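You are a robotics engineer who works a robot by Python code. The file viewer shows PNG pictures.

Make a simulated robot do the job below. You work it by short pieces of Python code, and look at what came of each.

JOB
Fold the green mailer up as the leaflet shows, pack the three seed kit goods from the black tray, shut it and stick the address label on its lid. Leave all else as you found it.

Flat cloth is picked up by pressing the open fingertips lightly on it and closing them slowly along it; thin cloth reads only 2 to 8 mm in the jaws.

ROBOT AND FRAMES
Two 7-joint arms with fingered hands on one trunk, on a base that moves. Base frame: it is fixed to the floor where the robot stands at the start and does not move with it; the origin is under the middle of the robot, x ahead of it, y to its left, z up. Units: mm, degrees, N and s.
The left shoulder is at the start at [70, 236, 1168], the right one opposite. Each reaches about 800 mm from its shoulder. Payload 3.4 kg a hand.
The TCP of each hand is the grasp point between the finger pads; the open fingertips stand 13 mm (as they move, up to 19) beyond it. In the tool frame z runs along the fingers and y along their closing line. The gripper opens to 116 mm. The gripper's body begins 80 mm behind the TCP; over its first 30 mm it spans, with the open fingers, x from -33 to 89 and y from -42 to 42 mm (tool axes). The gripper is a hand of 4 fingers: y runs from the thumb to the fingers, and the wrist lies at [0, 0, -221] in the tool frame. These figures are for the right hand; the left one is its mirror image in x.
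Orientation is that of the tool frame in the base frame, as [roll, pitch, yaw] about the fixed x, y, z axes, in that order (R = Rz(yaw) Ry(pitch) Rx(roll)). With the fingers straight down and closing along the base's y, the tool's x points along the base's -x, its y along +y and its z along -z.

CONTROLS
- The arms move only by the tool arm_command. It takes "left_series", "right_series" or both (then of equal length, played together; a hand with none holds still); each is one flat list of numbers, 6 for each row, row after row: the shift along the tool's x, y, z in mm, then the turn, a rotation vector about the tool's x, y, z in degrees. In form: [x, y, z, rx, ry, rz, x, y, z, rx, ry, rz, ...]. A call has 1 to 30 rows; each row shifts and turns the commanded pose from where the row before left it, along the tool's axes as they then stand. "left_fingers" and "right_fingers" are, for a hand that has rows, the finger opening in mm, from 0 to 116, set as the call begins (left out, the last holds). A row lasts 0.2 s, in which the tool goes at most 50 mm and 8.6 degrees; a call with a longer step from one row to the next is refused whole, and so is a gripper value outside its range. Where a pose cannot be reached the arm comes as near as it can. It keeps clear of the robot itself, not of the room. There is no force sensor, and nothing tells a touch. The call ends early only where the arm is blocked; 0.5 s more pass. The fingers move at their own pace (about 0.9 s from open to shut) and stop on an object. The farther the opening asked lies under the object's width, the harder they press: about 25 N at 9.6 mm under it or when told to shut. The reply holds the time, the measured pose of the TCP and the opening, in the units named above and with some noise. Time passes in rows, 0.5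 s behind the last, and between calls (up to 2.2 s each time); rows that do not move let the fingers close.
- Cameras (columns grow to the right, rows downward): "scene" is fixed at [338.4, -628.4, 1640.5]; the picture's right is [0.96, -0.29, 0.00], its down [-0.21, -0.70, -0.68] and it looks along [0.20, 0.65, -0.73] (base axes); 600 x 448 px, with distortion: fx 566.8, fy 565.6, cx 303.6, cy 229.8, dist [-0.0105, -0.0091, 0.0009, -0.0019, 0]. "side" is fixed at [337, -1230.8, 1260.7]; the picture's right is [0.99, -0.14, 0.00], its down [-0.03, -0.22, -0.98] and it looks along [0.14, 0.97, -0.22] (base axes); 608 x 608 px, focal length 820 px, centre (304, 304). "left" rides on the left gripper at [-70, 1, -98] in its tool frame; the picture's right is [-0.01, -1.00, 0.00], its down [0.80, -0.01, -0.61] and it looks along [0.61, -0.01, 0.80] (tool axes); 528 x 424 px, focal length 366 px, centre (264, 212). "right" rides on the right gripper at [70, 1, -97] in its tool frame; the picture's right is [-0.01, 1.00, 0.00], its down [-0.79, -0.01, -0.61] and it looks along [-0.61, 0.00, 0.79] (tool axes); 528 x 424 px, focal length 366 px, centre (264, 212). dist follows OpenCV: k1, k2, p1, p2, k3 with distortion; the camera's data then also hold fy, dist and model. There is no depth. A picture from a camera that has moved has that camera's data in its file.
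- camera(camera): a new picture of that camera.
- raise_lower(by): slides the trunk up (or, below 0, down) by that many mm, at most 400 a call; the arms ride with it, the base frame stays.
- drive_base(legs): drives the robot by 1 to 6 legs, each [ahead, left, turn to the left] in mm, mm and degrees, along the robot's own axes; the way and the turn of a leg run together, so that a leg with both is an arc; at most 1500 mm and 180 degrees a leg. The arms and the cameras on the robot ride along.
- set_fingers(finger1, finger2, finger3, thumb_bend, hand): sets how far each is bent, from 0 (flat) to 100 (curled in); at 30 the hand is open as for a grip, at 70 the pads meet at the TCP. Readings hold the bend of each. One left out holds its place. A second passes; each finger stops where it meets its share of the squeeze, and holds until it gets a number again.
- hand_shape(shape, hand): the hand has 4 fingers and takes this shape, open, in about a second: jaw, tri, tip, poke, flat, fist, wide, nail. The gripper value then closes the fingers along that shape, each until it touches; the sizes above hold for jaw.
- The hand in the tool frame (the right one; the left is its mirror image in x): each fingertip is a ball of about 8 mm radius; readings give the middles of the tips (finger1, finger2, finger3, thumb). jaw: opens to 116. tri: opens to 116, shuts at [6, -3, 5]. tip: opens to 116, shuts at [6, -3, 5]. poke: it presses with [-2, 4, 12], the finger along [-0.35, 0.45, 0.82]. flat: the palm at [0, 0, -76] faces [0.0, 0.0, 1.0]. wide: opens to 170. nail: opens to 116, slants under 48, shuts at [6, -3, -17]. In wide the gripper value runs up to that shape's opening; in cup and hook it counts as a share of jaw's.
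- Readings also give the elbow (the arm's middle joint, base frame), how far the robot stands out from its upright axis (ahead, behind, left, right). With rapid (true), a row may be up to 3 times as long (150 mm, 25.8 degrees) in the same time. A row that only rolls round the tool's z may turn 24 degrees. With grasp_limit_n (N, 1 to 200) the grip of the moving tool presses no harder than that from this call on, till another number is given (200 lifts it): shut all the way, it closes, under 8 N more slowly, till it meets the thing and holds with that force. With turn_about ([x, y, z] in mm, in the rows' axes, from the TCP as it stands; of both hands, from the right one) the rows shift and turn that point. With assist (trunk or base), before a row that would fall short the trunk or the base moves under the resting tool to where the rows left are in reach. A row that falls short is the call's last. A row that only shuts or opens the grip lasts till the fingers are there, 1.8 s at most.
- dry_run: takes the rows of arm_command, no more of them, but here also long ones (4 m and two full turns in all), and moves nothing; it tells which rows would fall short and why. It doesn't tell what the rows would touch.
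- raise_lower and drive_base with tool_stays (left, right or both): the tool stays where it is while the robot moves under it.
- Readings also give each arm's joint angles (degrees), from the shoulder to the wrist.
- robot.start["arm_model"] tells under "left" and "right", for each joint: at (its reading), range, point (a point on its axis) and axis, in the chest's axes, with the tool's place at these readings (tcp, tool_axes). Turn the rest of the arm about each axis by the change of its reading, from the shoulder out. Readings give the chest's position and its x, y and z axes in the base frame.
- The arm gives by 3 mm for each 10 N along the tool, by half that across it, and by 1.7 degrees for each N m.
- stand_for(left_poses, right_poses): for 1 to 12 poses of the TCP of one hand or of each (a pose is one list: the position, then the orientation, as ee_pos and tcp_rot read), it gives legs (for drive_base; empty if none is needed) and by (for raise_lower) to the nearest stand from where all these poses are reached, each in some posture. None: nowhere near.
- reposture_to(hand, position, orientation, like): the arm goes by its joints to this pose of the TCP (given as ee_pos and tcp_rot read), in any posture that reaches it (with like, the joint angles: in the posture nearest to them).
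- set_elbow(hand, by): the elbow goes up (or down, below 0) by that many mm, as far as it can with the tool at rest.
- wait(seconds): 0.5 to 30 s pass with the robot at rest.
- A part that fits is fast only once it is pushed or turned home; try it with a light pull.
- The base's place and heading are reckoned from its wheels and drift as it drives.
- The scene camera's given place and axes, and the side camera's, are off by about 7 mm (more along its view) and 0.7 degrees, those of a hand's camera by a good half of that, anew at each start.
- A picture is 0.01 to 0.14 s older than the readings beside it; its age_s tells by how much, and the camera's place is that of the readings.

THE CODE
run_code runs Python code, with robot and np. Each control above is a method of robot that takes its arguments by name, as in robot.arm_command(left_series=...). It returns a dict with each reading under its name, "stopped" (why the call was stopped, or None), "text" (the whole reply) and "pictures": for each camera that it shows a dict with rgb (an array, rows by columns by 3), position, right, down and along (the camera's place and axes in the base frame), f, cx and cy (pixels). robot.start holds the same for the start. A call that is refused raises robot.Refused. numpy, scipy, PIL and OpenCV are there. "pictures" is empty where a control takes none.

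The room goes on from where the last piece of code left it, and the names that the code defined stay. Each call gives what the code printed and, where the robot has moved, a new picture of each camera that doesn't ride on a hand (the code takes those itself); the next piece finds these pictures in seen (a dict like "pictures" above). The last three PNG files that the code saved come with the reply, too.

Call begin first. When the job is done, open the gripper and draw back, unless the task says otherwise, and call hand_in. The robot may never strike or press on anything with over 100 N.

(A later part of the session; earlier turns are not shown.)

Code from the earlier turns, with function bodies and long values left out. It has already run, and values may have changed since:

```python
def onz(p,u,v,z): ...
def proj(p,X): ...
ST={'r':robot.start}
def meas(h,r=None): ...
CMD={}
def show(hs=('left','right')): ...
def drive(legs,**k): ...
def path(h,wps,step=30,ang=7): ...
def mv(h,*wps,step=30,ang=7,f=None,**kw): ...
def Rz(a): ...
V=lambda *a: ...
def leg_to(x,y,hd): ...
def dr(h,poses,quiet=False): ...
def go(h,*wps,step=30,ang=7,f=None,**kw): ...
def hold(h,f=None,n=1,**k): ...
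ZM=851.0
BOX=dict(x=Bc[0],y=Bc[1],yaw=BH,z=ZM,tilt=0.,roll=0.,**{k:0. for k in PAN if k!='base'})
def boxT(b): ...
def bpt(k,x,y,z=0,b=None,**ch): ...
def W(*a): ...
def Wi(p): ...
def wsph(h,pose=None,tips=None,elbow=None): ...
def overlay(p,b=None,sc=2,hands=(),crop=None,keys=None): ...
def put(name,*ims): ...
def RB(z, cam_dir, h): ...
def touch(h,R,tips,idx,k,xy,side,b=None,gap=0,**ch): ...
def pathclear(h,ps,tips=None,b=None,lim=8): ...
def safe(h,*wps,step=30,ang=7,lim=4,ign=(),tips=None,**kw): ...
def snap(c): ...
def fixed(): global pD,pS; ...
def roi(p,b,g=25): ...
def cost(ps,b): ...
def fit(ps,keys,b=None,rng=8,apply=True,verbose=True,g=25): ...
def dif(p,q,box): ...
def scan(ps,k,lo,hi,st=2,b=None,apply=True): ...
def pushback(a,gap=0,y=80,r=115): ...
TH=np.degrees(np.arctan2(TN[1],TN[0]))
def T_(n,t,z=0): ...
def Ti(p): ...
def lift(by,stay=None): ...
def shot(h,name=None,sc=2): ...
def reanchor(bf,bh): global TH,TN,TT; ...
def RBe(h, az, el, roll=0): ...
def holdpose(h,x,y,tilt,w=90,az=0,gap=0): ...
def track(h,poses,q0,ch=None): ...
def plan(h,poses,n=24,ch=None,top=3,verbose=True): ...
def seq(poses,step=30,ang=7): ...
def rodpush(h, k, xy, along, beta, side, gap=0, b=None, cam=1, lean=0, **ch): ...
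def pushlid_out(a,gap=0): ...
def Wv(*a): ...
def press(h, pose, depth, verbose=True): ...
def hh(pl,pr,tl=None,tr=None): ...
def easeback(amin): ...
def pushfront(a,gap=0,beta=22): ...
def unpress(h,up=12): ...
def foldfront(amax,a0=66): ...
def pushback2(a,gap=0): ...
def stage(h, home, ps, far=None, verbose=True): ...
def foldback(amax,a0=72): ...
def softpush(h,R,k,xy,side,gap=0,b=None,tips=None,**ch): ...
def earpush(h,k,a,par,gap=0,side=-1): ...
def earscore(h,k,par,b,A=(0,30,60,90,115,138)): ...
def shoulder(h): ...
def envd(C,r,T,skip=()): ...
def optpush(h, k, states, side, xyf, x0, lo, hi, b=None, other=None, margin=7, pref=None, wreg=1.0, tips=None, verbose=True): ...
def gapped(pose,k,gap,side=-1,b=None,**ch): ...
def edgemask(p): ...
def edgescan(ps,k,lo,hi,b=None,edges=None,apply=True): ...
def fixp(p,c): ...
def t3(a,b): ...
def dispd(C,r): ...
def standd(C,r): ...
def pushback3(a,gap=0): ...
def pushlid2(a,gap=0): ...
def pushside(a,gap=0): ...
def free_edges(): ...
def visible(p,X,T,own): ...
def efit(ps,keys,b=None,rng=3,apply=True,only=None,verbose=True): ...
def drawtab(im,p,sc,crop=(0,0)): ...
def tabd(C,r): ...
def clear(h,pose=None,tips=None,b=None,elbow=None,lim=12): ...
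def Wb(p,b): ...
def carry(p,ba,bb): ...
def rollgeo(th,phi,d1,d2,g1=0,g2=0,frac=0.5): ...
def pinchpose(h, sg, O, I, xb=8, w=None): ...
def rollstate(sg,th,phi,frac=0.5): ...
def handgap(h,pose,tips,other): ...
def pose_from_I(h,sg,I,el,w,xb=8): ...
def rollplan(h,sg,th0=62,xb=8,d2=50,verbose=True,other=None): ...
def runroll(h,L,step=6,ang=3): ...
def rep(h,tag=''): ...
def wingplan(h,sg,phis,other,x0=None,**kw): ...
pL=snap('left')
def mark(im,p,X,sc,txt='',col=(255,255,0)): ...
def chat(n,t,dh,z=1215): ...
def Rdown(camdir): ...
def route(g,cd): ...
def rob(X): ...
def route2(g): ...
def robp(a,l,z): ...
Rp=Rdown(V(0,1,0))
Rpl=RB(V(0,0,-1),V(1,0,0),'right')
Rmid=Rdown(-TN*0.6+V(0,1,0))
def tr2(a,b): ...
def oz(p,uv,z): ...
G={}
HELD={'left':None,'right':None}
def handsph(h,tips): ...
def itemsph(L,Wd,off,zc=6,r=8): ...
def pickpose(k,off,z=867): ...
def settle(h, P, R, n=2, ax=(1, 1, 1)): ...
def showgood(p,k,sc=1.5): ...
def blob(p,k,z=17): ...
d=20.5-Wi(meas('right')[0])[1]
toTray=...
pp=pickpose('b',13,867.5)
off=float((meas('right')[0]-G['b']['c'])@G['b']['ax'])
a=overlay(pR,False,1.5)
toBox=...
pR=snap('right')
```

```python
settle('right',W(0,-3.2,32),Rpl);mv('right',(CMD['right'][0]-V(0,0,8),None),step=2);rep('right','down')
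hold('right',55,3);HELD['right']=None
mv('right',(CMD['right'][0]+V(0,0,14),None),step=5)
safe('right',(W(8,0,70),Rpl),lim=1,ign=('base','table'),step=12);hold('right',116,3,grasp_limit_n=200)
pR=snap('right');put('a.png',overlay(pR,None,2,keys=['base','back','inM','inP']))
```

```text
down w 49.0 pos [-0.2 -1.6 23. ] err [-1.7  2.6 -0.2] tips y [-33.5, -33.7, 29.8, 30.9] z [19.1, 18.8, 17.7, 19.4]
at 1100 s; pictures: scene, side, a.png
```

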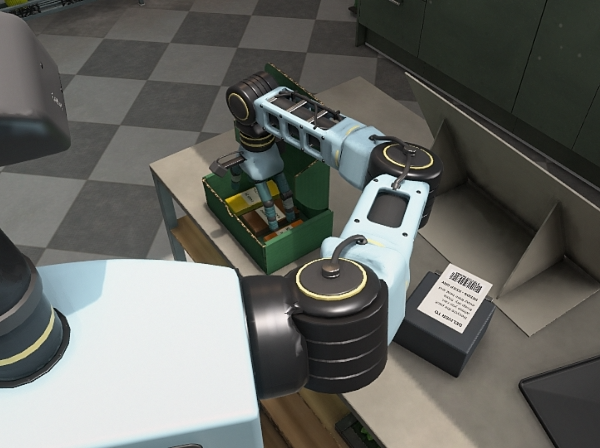

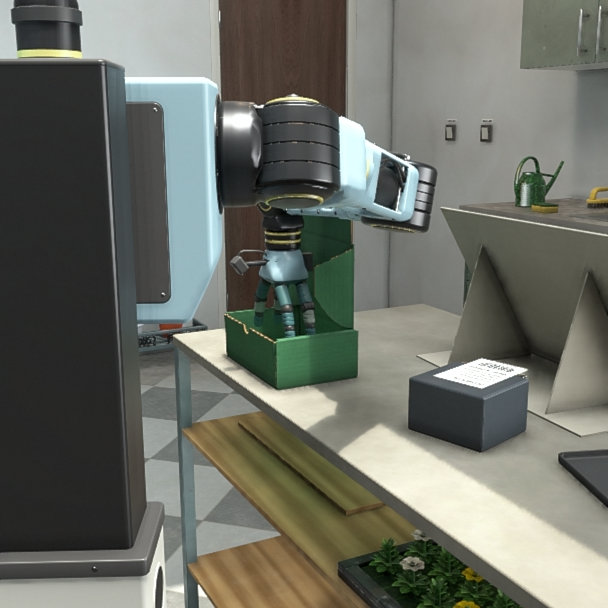

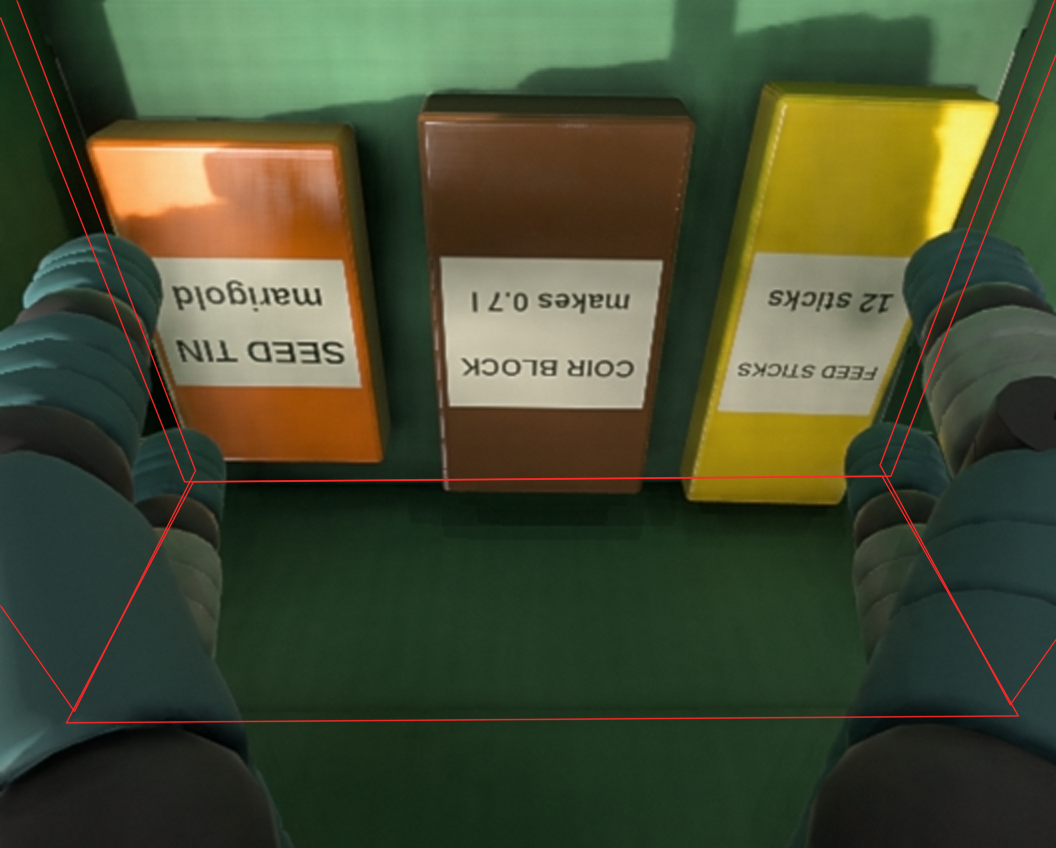

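```python
for nm,L in {'o':[(88,142),(340,143),(383,461)],'b':[(419,113),(694,116),(641,492),(445,490)],'y':[(780,97),(999,100),(842,504),(690,500)]}.items():
    print(nm,[Wi(onz(pR,u/2-.25,v/2-.25,ZM+17)).round(1)[:2].tolist() for u,v in L])
print('wall feet',[Wi(onz(pR,u/2-.25,v/2-.25,ZM+1)).round(1)[:2].tolist() for u,v in [(58,62),(1010,65)]])
```

```text
o [[34.3, 89.3], [33.6, 39.3], [-49.5, 41.5]]
b [[39.1, 23.0], [38.1, -30.6], [-61.6, -28.8], [-60.2, 25.7]]
y [[41.4, -46.7], [40.5, -89.1], [-66.8, -86.0], [-64.8, -42.8]]
wall feet [[45.7, 98.8], [43.4, -98.4]]
at 1100 s; pictures: none, as the robot has not moved
```

```python
hold('right',0,4)
safe('right',(W(0,41,45),Rpl),lim=3,step=12);print(clear('right',elbow=ST['r']['right_elbow'],lim=20))
settle('right',W(0,43.5,36),Rpl);rep('right','over')
mv('right',(CMD['right'][0]-V(0,0,6),None),step=2);rep('right','touch?')
mv('right',(CMD['right'][0]-V(0,0,2.5),None),step=1.5);rep('right','press');print(clear('right',elbow=ST['r']['right_elbow'],lim=20))
mv('right',(CMD['right'][0]+Wv(0,-8,0),None),step=1.5);rep('right','drag')
mv('right',(CMD['right'][0]+V(0,0,12),None),step=5)
safe('right',(W(8,0,70),Rpl),lim=1,step=12);hold('right',116,3)
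pR=snap('right');put('a.png',overlay(pR,None,2,keys=['base','back','inM','inP']))
```

```text
{'lid': (8.2, 'pod+'), 'tuck': (11.6, 'wrist+'), 'feP': (19.2, 'prox3+'), 'beP': (18.0, 'prox2+'), 'sideP': (19.0, 'prox2+'), 'spP': (13.0, 'prox2-'), 'inP': (13.0, 'prox2-'), 'wingP': (6.4, 'palm+')}
over w 0.0 pos [ 0.  44.1 36.3] err [-0.6  2.7 -0.3] tips y [38.5, 40.4, 48.8, 47.4] z [31.1, 32.5, 31.8, 32.5]
touch? w 0.0 pos [ 0.3 42.4 30.8] err [-0.3  0.9  0.2] tips y [36.7, 38.6, 47.0, 45.6] z [25.6, 27.0, 26.3, 27.0]
press w 0.0 pos [ 0.3 42.4 30.6] err [-0.3  0.9  2.5] tips y [36.7, 38.6, 47.0, 45.6] z [25.4, 26.8, 26.1, 26.8]
{'base': (16.4, 'tip0+'), 'lid': (9.7, 'pod+'), 'tuck': (13.2, 'wrist+'), 'feP': (17.4, 'prox3+'), 'beP': (17.0, 'prox2+'), 'sideP': (19.7, 'prox2+'), 'spP': (15.2, 'prox2+'), 'inP': (13.7, 'prox2-'), 'wingP': (7.6, 'palm+'), 'table': (18.4, 'tip0')}
drag w 0.0 pos [-0.4 35.9 31.5] err [-1.   2.5  3.4] tips y [30.3, 32.1, 40.5, 39.2] z [26.2, 27.8, 27.1, 27.6]
at 1114 s; pictures: scene, side, a.png
```

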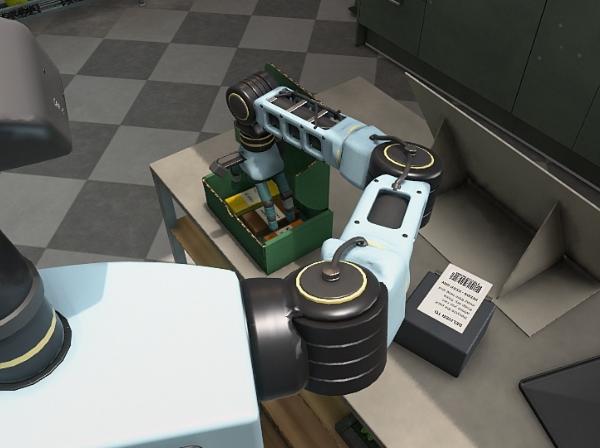

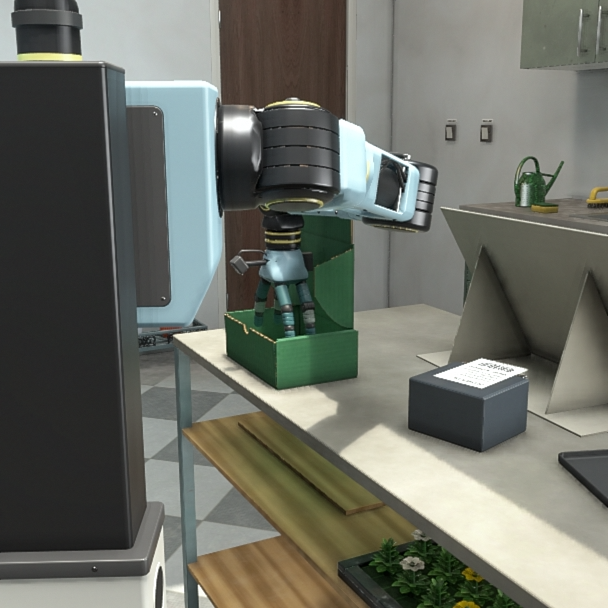

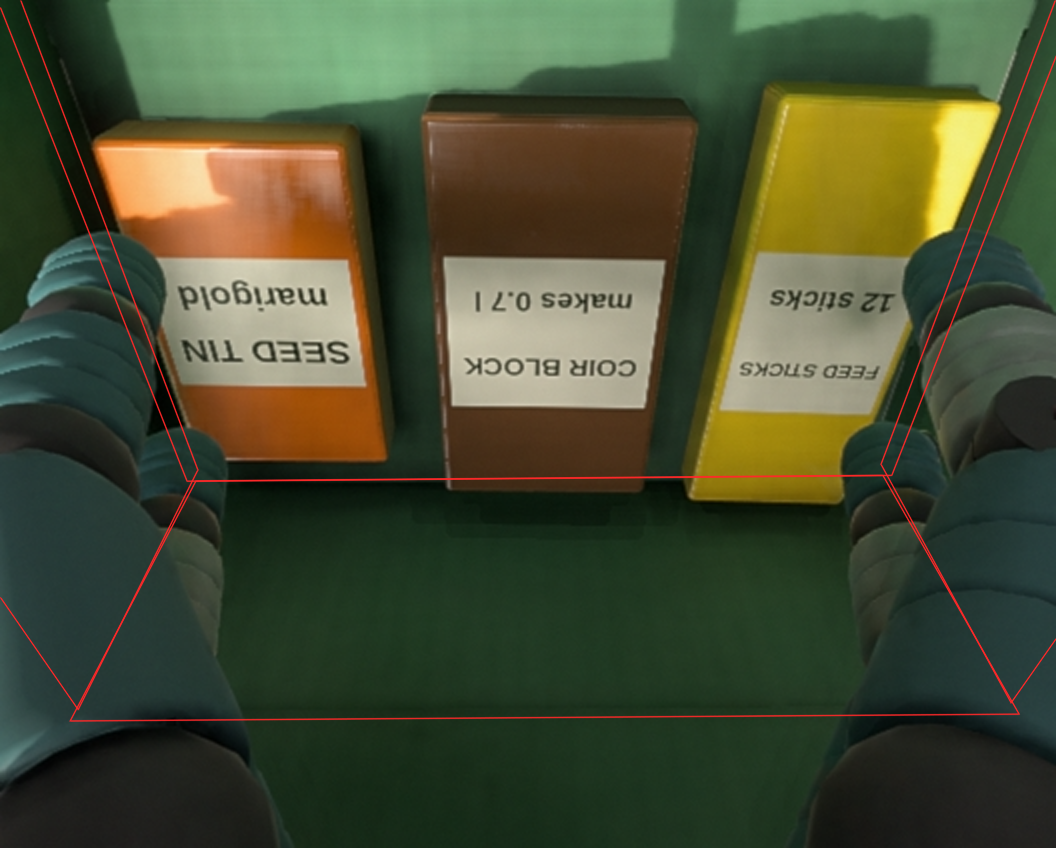

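```python
hold('right',66,2)
Rt=RB(V(-0.35,0,-1),V(1,0,0),'right')
safe('right',(W(25,0,110),Rpl),(W(95,0,170),Rpl),(W(110,0,250),Rt),lim=10);hold('right',116,3);show(['right'])
pA=snap('right');fixed();put('a.png',overlay(pA,None,1.5,keys=['lid','wingP','wingM','tuck']),overlay(pA,False,1.5))
```

```text
right pos [ 376.9   80.8 1102.1] rot [-179.9   19.4 -163. ] err [ 1.6 -0.8  1.1] ang 0.1 w 115.6 J [ 100.   25.  -89.   88.   83. -108.   35.] elb [ 540. -137. 1277.]
at 1119 s; pictures: scene, side, a.png
```

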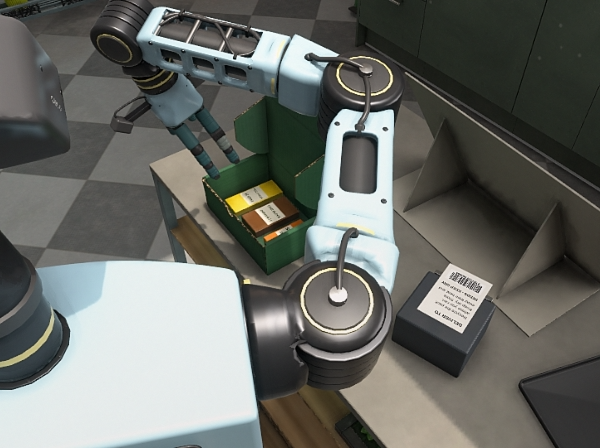

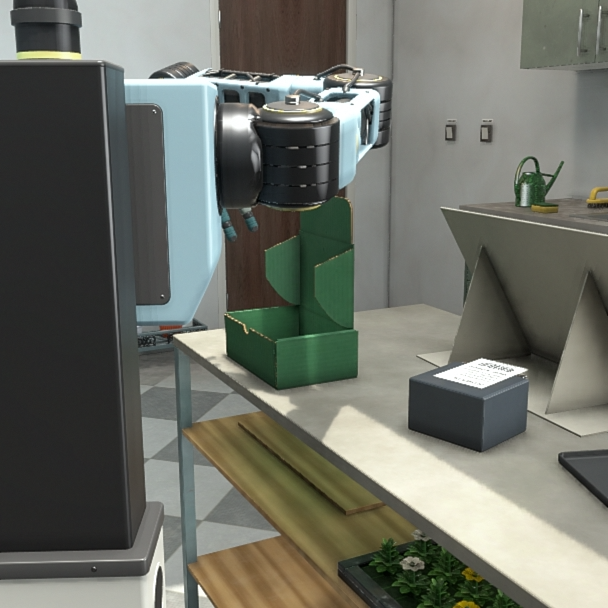

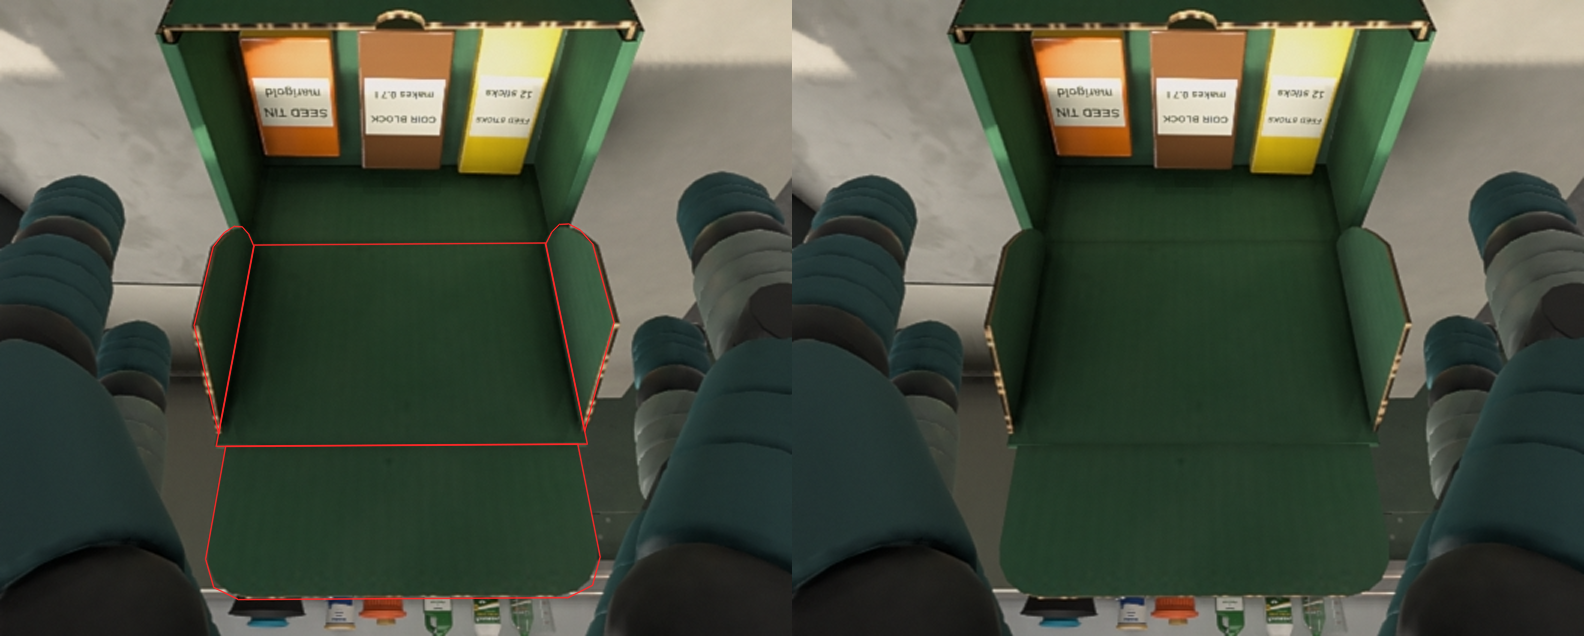

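```python
efit([pA],['x','y','yaw','lid','wingP','wingM'],apply=False)
def gam(im,g=0.7): return (255*(im/255.)**g).astype(np.uint8)
ks=['lid','wingP','wingM','tuck','spP','spM']
put('a.png',gam(overlay(pA,False,5,crop=(110,130,190,330))),gam(overlay(pA,None,5,crop=(110,130,190,330),keys=ks)),gam(overlay(pA,False,5,crop=(350,130,430,330))),gam(overlay(pA,None,5,crop=(350,130,430,330),keys=ks)))
```

```text
{'x': 479.4, 'y': 117.1, 'yaw': -163.0, 'lid': 8.2, 'wingP': 97.2, 'wingM': 86.1} 27.7 242
at 1119 s; pictures: a.png
```

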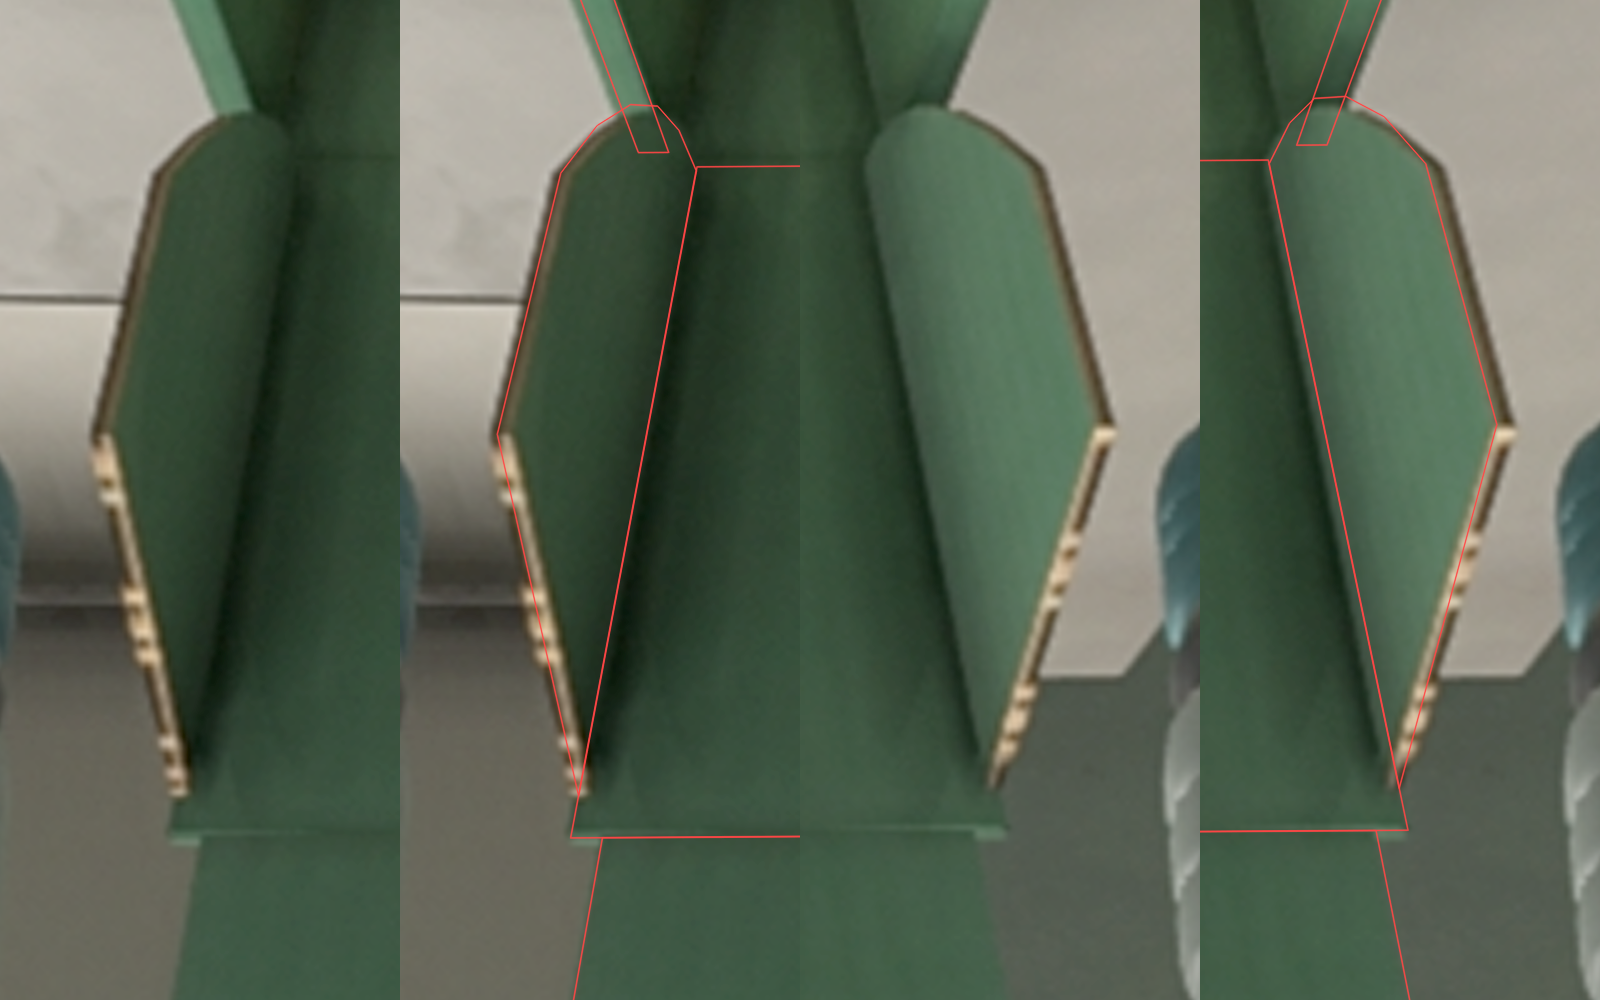

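```python
BOX.update(wingP=93.5,wingM=89.6,lid=1.7)
hold('right',40,1)
safe('right',(W(125,190,220),RB(V(0,0,-1),V(1,0.3,0),'right')),lim=20);show(['right','left'])
p=T_(-425,715,0);bx,by,bh=ST['r']['robot x, y, heading'];drive([leg_to(p[0],p[1],bh)[0]])
drive([leg_to(p[0],p[1],TH)[1]])
print(Ti(meas('right')[0]).round(),Ti(meas('left')[0]).round())
```

```text
right pos [ 419.4 -106.6 1069.7] rot [-180.     0.1 -146.5] err [ 2.9 -2.1 -1.3] ang 0.2 w 38.4 J [ 99.  66. -85. 134. 102. -97.  28.] elb [ 672. -274. 1251.]
left pos [ -35.3  -61.3 1034.3] rot [162.4   0.2  81.8] err [-0.3  0.1  1. ] ang 0.1 w 0.0 J [ 66.  93. -62. 137. 106. -80. -47.] elb [-322. -262. 1234.]
base [101.9, -437.3, 82.3] [406.0, 263.0, 576.0, 535.0]
base [99.4, -433.1, 18.8] [405.0, 263.0, 576.0, 535.0]
[-73. 906. 220.] [-102.  451.  182.]
at 1128 s; pictures: scene, side
```

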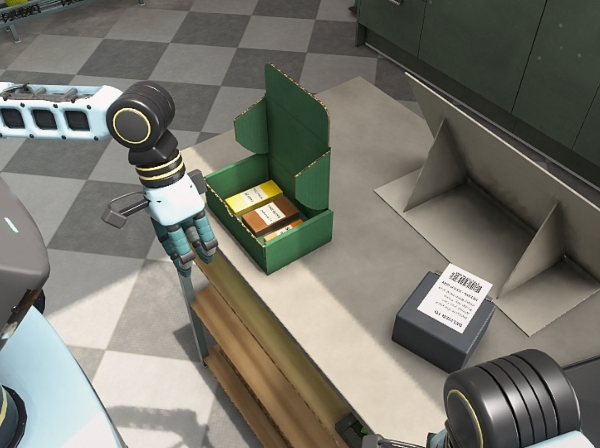

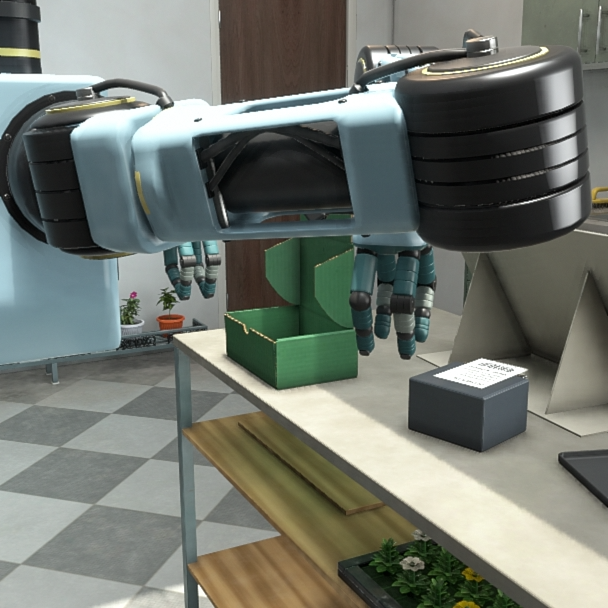

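```python
bx,by,bh=ST['r']['robot x, y, heading']
p=T_(-425,275,0);drive([leg_to(p[0],p[1],TH)[0]])
bx,by,bh=ST['r']['robot x, y, heading']
if abs(bh-TH)>0.8: drive([leg_to(p[0],p[1],TH)[1]])
p=T_(-333,275,0);drive([leg_to(p[0],p[1],TH)[0]])
print(Ti(V(*ST['r']['robot x, y, heading'][:2],0)).round(),Wi(meas('right')[0]).round(),Wi(meas('left')[0]).round())
safe('right',(W(90,60,190),Rpl),(W(90,15,175),Rpl),lim=15);hold('right',116,3);show(['right','left'])
pR=snap('right');fixed();bf=dict(BOX);bh_=efit([pR],['x','y','yaw'],apply=False,rng=5)
put('a.png',overlay(pR,None,1.5),overlay(pR,bh_,1.5))
```

```text
base [-38.9, -27.1, 19.4] [406.0, 263.0, 575.0, 536.0]
base [-42.6, -26.0, 17.1] [406.0, 263.0, 576.0, 536.0]
base [53.5, 10.4, 16.7] [404.0, 263.0, 577.0, 534.0]
[-330.  274. -851.] [102. 178. 220.] [ 117. -277.  181.]
right pos [ 398.7   77.  1025.3] rot [-180.     0.2 -163.1] err [-0.1  3.9 -0.7] ang 0.2 w 115.7 J [ 94.  28. -89. 119.  94. -91.   1.] elb [ 463. -226. 1246.]
left pos [ 288.1  345.6 1032.7] rot [162.4   0.1  16.5] err [0.5 1.1 0.3] ang 0.2 w 0.0 J [ 65.  93. -61. 137. 107. -80. -47.] elb [ -13.  523. 1233.]
{'x': 483.5, 'y': 109.1, 'yaw': -163.7} 31.0 253
at 1137 s; pictures: scene, side, a.png
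```

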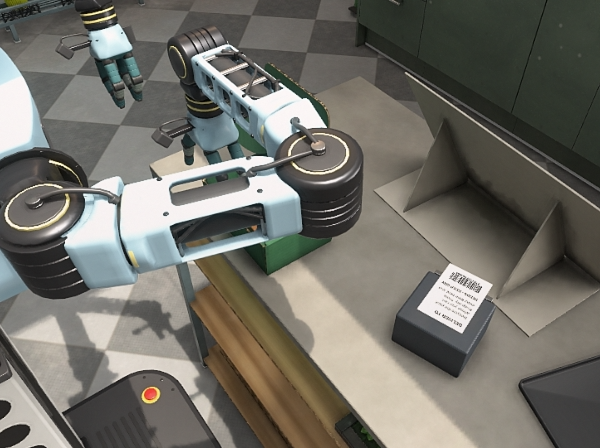

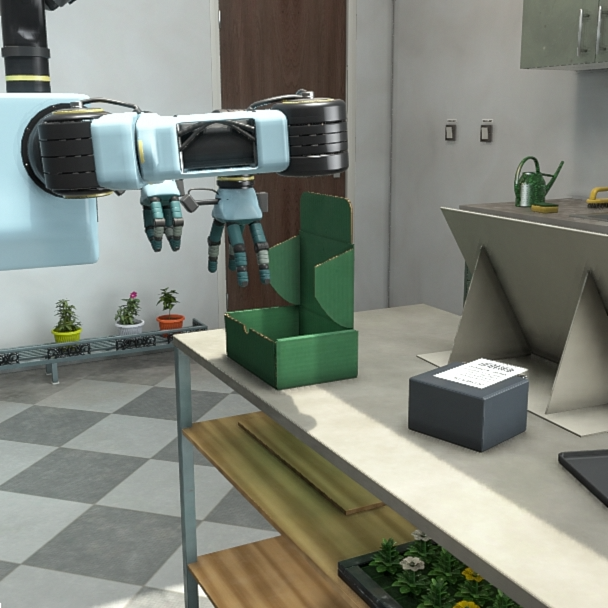

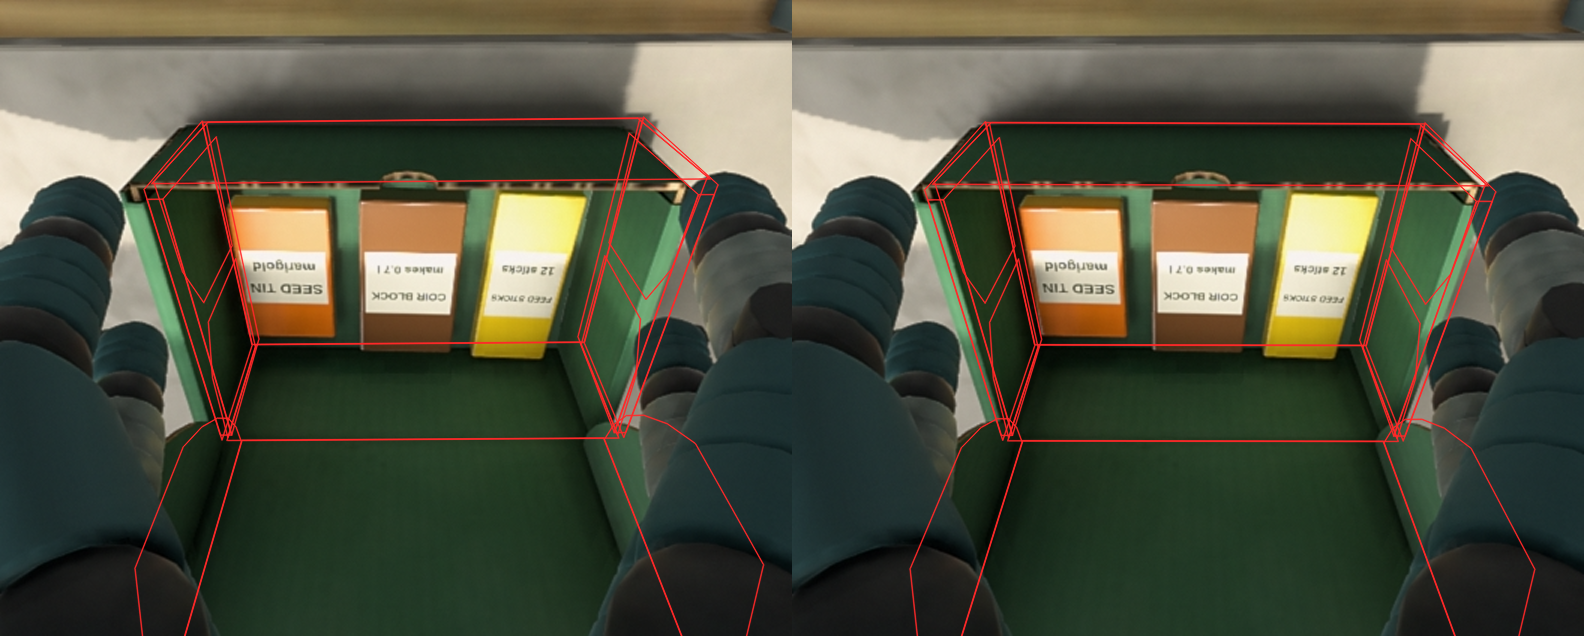

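```python
pts=[Wb(onz(pR,u/1.5-.17,v/1.5-.17,ZM+z),bh_) for u,v,z in [(120,192,78.5),(693,196,78.5),(136,186,76.5),(679,188,76.5),(383,182,76.5),(436,182,76.5)]]
print(np.round(pts,1))
dy=np.mean([p[1] for p in pts]);c=V(bh_['x'],bh_['y'],0)+Rz(bh_['yaw'])@V(0,dy,0);bh_.update(x=float(c[0]),y=float(c[1]))
bh_=efit([pR],['x','y','yaw'],b=bh_,apply=False,rng=1)
put('a.png',overlay(pR,bh_,2))
```

```text
[[  71.1  112.5   78.5]
 [  70.1 -104.3   78.5]
 [  72.6  106.8   76.5]
 [  72.4  -99.1   76.5]
 [  74.5   13.3   76.5]
 [  74.6   -6.7   76.5]]
{'x': 483.4, 'y': 109.2, 'yaw': -163.7} 31.3 254
at 1137 s; pictures: a.png
```

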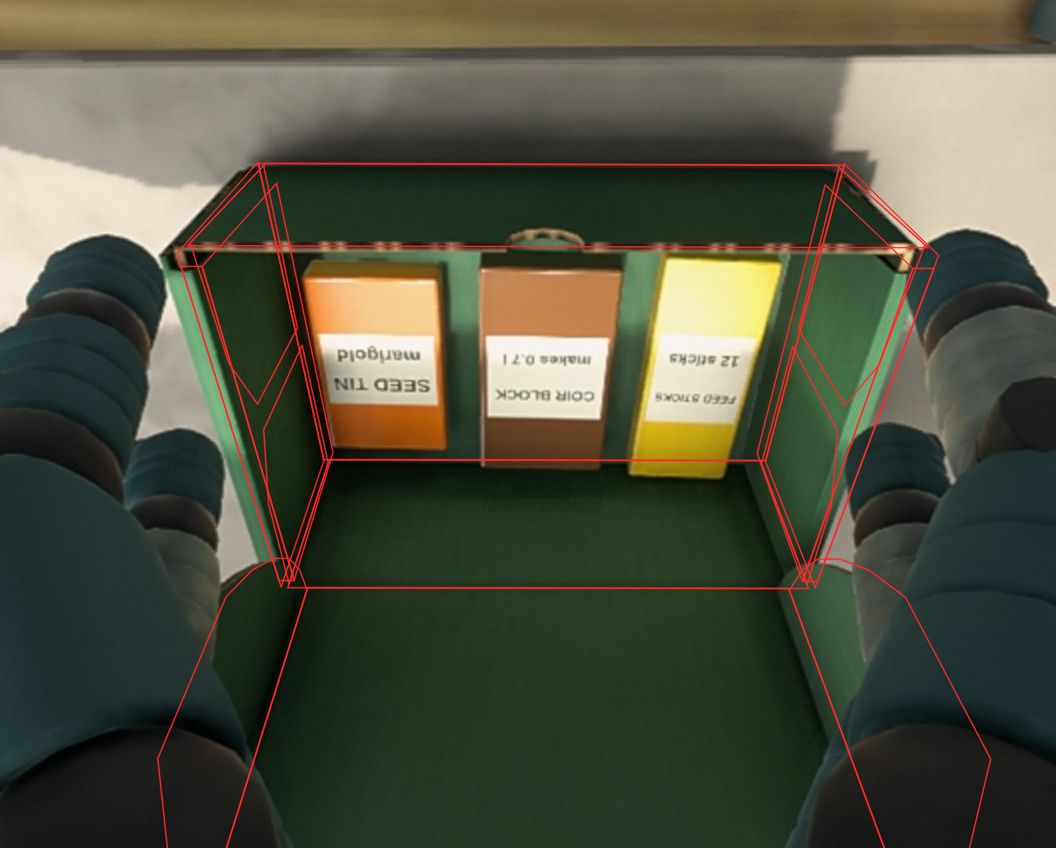

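```python
c=V(bh_['x'],bh_['y'],0)+Rz(bh_['yaw'])@V(-0.3,4.5,0);bh_.update(x=float(c[0]),y=float(c[1]),yaw=-164.0)
reanchor(bf,bh_);BOX.update(bh_)
fixed();fit([pD,pS],['x','y','yaw'],rng=2,apply=False);print(BOX['x'],BOX['y'])
put('a.png',overlay(pR,None,1.5),overlay(pD,None,3,crop=(200,180,380,400)))
```

```text
drift 4.4 -8.8 -0.98
{'x': 486.3, 'y': 105.5, 'yaw': -164.1} 475
484.9727249410061 104.95143335618589
at 1137 s; pictures: a.png
```

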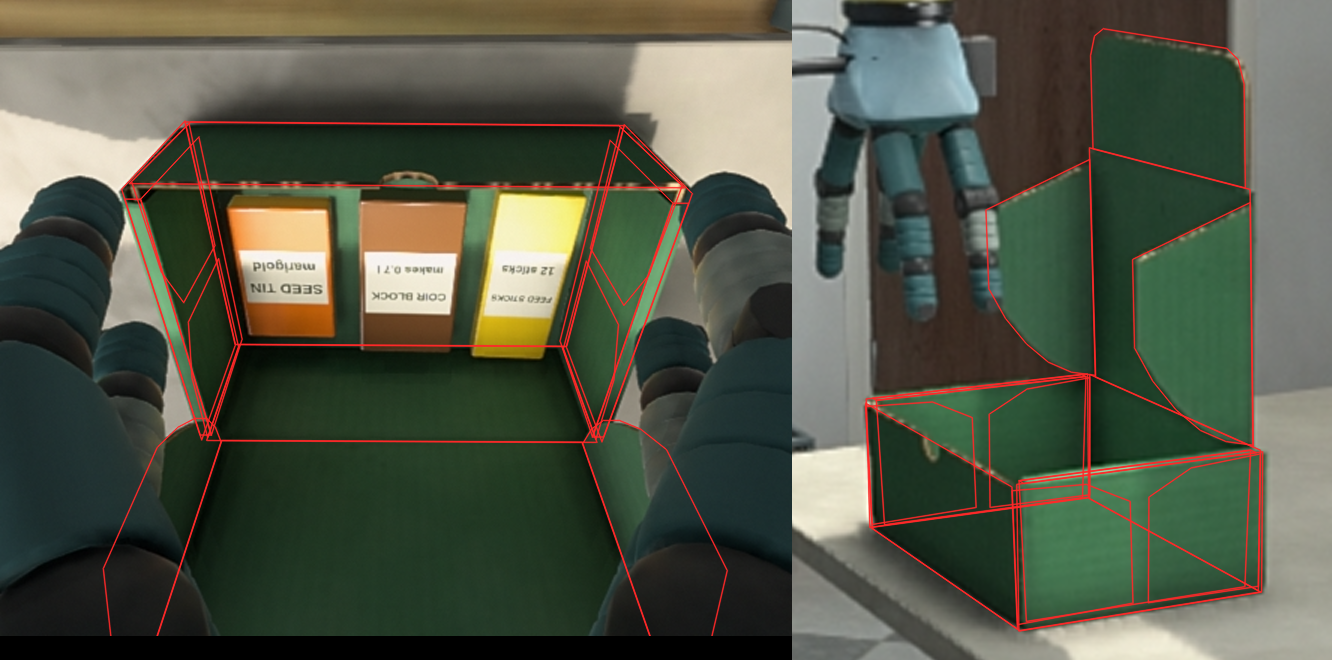

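```python
safe('right',(W(110,200,210),RB(V(0,-0.3,-1),V(1,0,0),'right')),lim=15)
Rn=RB(V(-0.3,1,-0.8),V(1,0,0),'left');tl=np.array(ST['r']['left_fingertips'])
tw=tl@Rn.T@boxT(BOX)['wingP'][0][:,2];i0=int(tw.argmin())
def nudge(a,gap=0.35): return touch('left',Rn,tl,(i0,),'wingP',(-238,97+55),1,gap=gap,wingP=a)
n0=nudge(93.5,20);print(Wi(n0[0]),clear('left',nudge(93.5),lim=25))
safe('left',(W(90,-120,190),RB(V(-0.1,0.8,-1),V(1,0,0),'left')),(W(60,20,185),Rn),n0,lim=10)
n1=nudge(93.5,5);mv('left',n1,step=6);settle('left',*n1);rep('left')
pL=snap('left');put('a.png',overlay(pL,None,1.5,keys=['wingP','lid','spP']))
```

```text
[-34.4  53.3 164.8] {'lid': (8.1, 'tip1+'), 'tuck': (4.0, 'pod+'), 'wingP': (0.3, 'tip0+')}
TOO CLOSE left {'lid': (6.9, 'tip1+', 52), 'tuck': (2.8, 'pod+', 52)}
Traceback (most recent call last):
  File "code182", line 6, in <module>
    safe('left',(W(90,-120,190),RB(V(-0.1,0.8,-1),V(1,0,0),'left')),(W(60,20,185),Rn),n0,lim=10)
    ~~~~^^^^^^^^^^^^^^^^^^^^^^^^^^^^^^^^^^^^^^^^^^^^^^^^^^^^^^^^^^^^^^^^^^^^^^^^^^^^^^^^^^^^^^^^
  File "code31", line 10, in safe
    if w: print('TOO CLOSE',h,w);raise RuntimeError('clearance')
                                 ^^^^^^^^^^^^^^^^^^^^^^^^^^^^^^^
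RuntimeError: clearance
at 1139 s; pictures: scene, side
```

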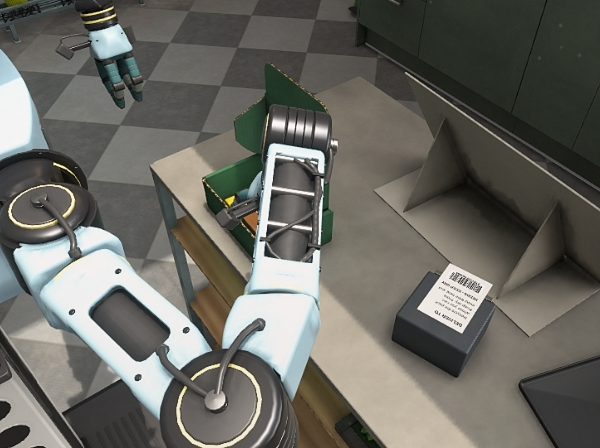

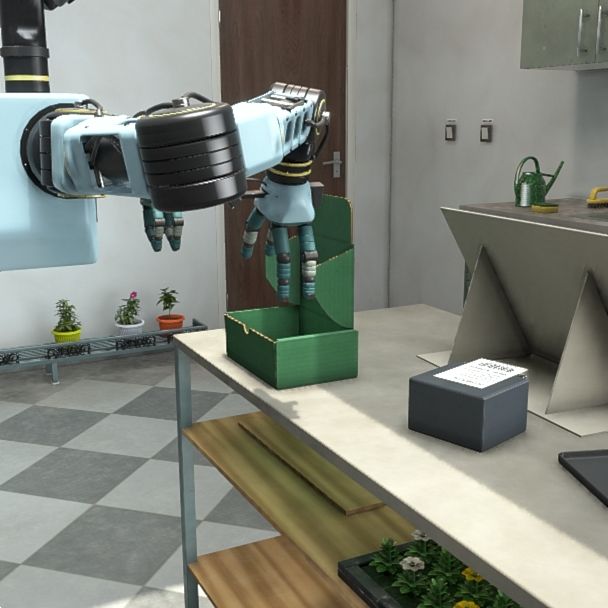

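```python
Rn=RBe('left',115,-30,0)
tw=tl@Rn.T@boxT(BOX)['wingP'][0][:,2];i0=int(tw.argmin())
def nudge(a,gap=0.35): return touch('left',Rn,tl,(i0,),'wingP',(-243,97+55),1,gap=gap,wingP=a)
n0=nudge(93.5,20);print(Wi(n0[0]),clear('left',nudge(93.5),lim=25))
vv=[(W(90,-120,190),RBe('left',115,-45,40)),(W(60,10,175),Rn),n0]
print(pathclear('left',path('left',vv),lim=15),dr('left',path('left',vv)),handgap('left',n0,tl,wsph('right',elbow=ST['r']['right_elbow'])))
safe('left',*vv,lim=10)
n1=nudge(93.5,5);mv('left',n1,step=6);settle('left',*n1);rep('left')
pL=snap('left');put('a.png',overlay(pL,None,1.5,keys=['wingP','lid','spP']))
```

```text
[-14.2  53.  155.5] {'lid': (21.3, 'prox0+'), 'wingP': (0.3, 'tip3+')}
left hand would fall short: row 10, 11 (row 10: joint 4 at its end (1 is at the shoulder); short by 12.0 mm and 5.0 degrees; another posture of the arm reaches the last pose; with assist the robot looks for a place from which the rows are in reach)
{} False (95.9, 'prox3', 'tip1')
left hand would fall short: row 10, 11 (row 10: joint 4 at its end (1 is at the shoulder); short by 12.0 mm and 5.0 degrees; another posture of the arm reaches the last pose; with assist the robot looks for a place from which the rows are in reach)
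Traceback (most recent call last):
  File "code183", line 7, in <module>
    safe('left',*vv,lim=10)
    ~~~~^^^^^^^^^^^^^^^^^^^
  File "code31", line 11, in safe
    if not dr(h,ps): raise RuntimeError('dry run failed')
                     ^^^^^^^^^^^^^^^^^^^^^^^^^^^^^^^^^^^^
RuntimeError: dry run failed
at 1139 s; pictures: scene, side
```

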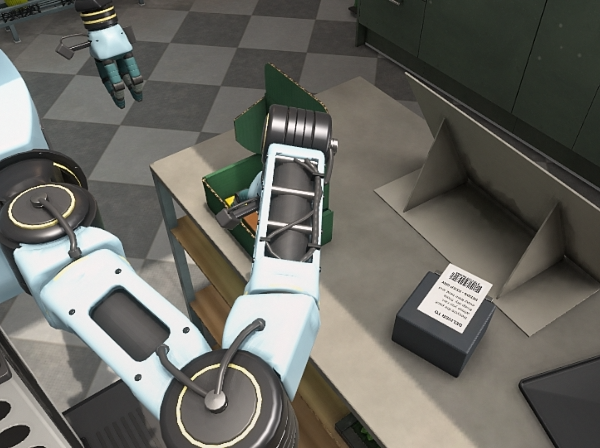

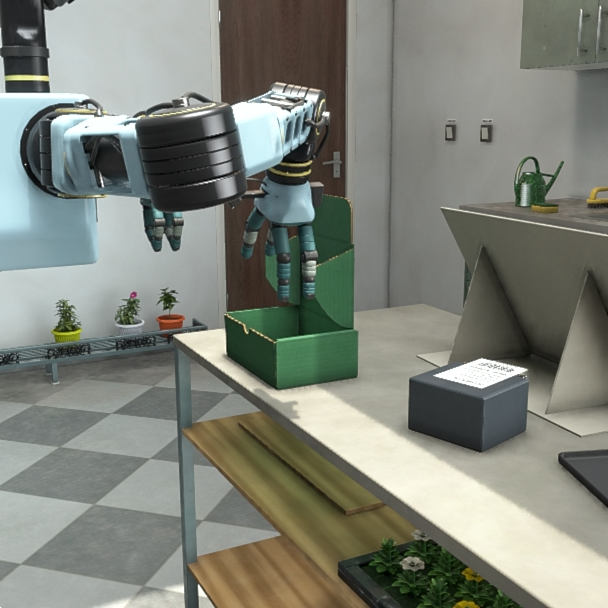

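```python
vv=[(W(70,-130,165),RB(V(0,1,-0.8),V(1,0,0),'left')),(W(60,-20,160),RBe('left',100,-30,45)),(W(40,25,160),Rn),n0]
print(pathclear('left',path('left',vv),lim=15))
safe('left',*vv,lim=10)
n1=nudge(93.5,5);mv('left',n1,step=6);settle('left',*n1);rep('left')
pL=snap('left');put('a.png',overlay(pL,None,1.5,keys=['wingP','lid','spP']))
```

```text
{}
 w 0.0 pos [-13.9  67.8 155.6] err [-3.2 -1.4  1.3] tips y [76.5, 60.8, 64.2, 79.5] z [169.5, 136.6, 137.4, 170.5]
at 1147 s; pictures: scene, side, a.png
```

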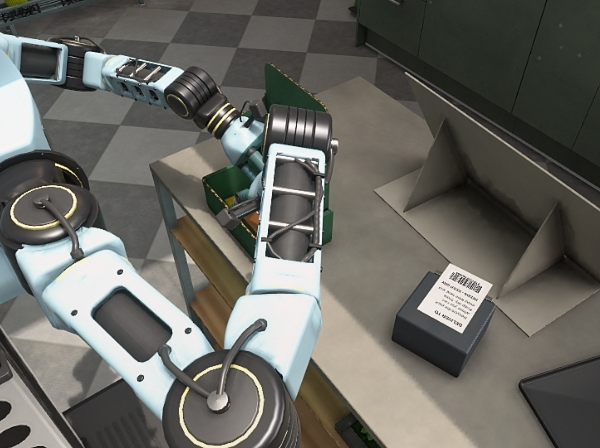

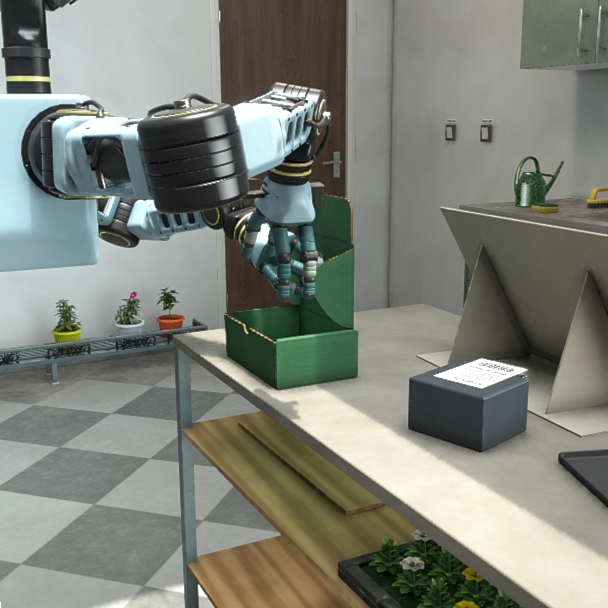

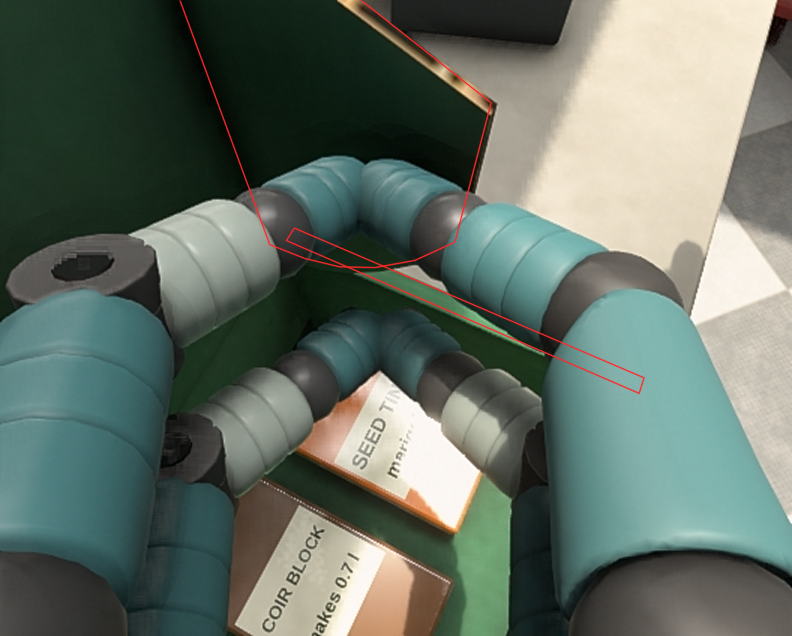

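```python
pR0=snap('right');pL0=pL;base=CMD['left']
mv('left',(base[0]+Wv(0,7.2,0),None),step=2);rep('left','nudge')
mv('left',base,step=3);rep('left','back')
pR1=snap('right');pL1=snap('left')
c=bpt('wingP',-259,165);uv=proj(pR0,np.array([c]))[0];print(uv)
cr=(int(uv[0])-50,int(uv[1])-50,int(uv[0])+50,int(uv[1])+50)
if min(cr)>=0 and cr[2]<528 and cr[3]<424: put('a.png',overlay(pR0,None,7,crop=cr,keys=['wingP']),overlay(pR1,None,7,crop=cr,keys=['wingP']))
else: put('a.png',overlay(pR0,None,1.5,keys=['wingP']),overlay(pR1,None,1.5,keys=['wingP']))
put('b.png',overlay(pL0,None,5,crop=(230,0,380,140),keys=['wingP']),overlay(pL1,None,5,crop=(230,0,380,140),keys=['wingP']))
```

```text
nudge w 0.0 pos [-14.4  76.9 155.6] err [-3.7  0.5  1.3] tips y [85.6, 69.9, 73.3, 88.6] z [169.5, 136.6, 137.4, 170.5]
back w 0.0 pos [-12.9  68.3 155. ] err [-2.3 -0.9  0.7] tips y [77.0, 61.2, 64.6, 79.9] z [168.9, 136.0, 136.8, 169.9]
[416.8 292.9]
at 1149 s; pictures: scene, side, a.png, b.png
```

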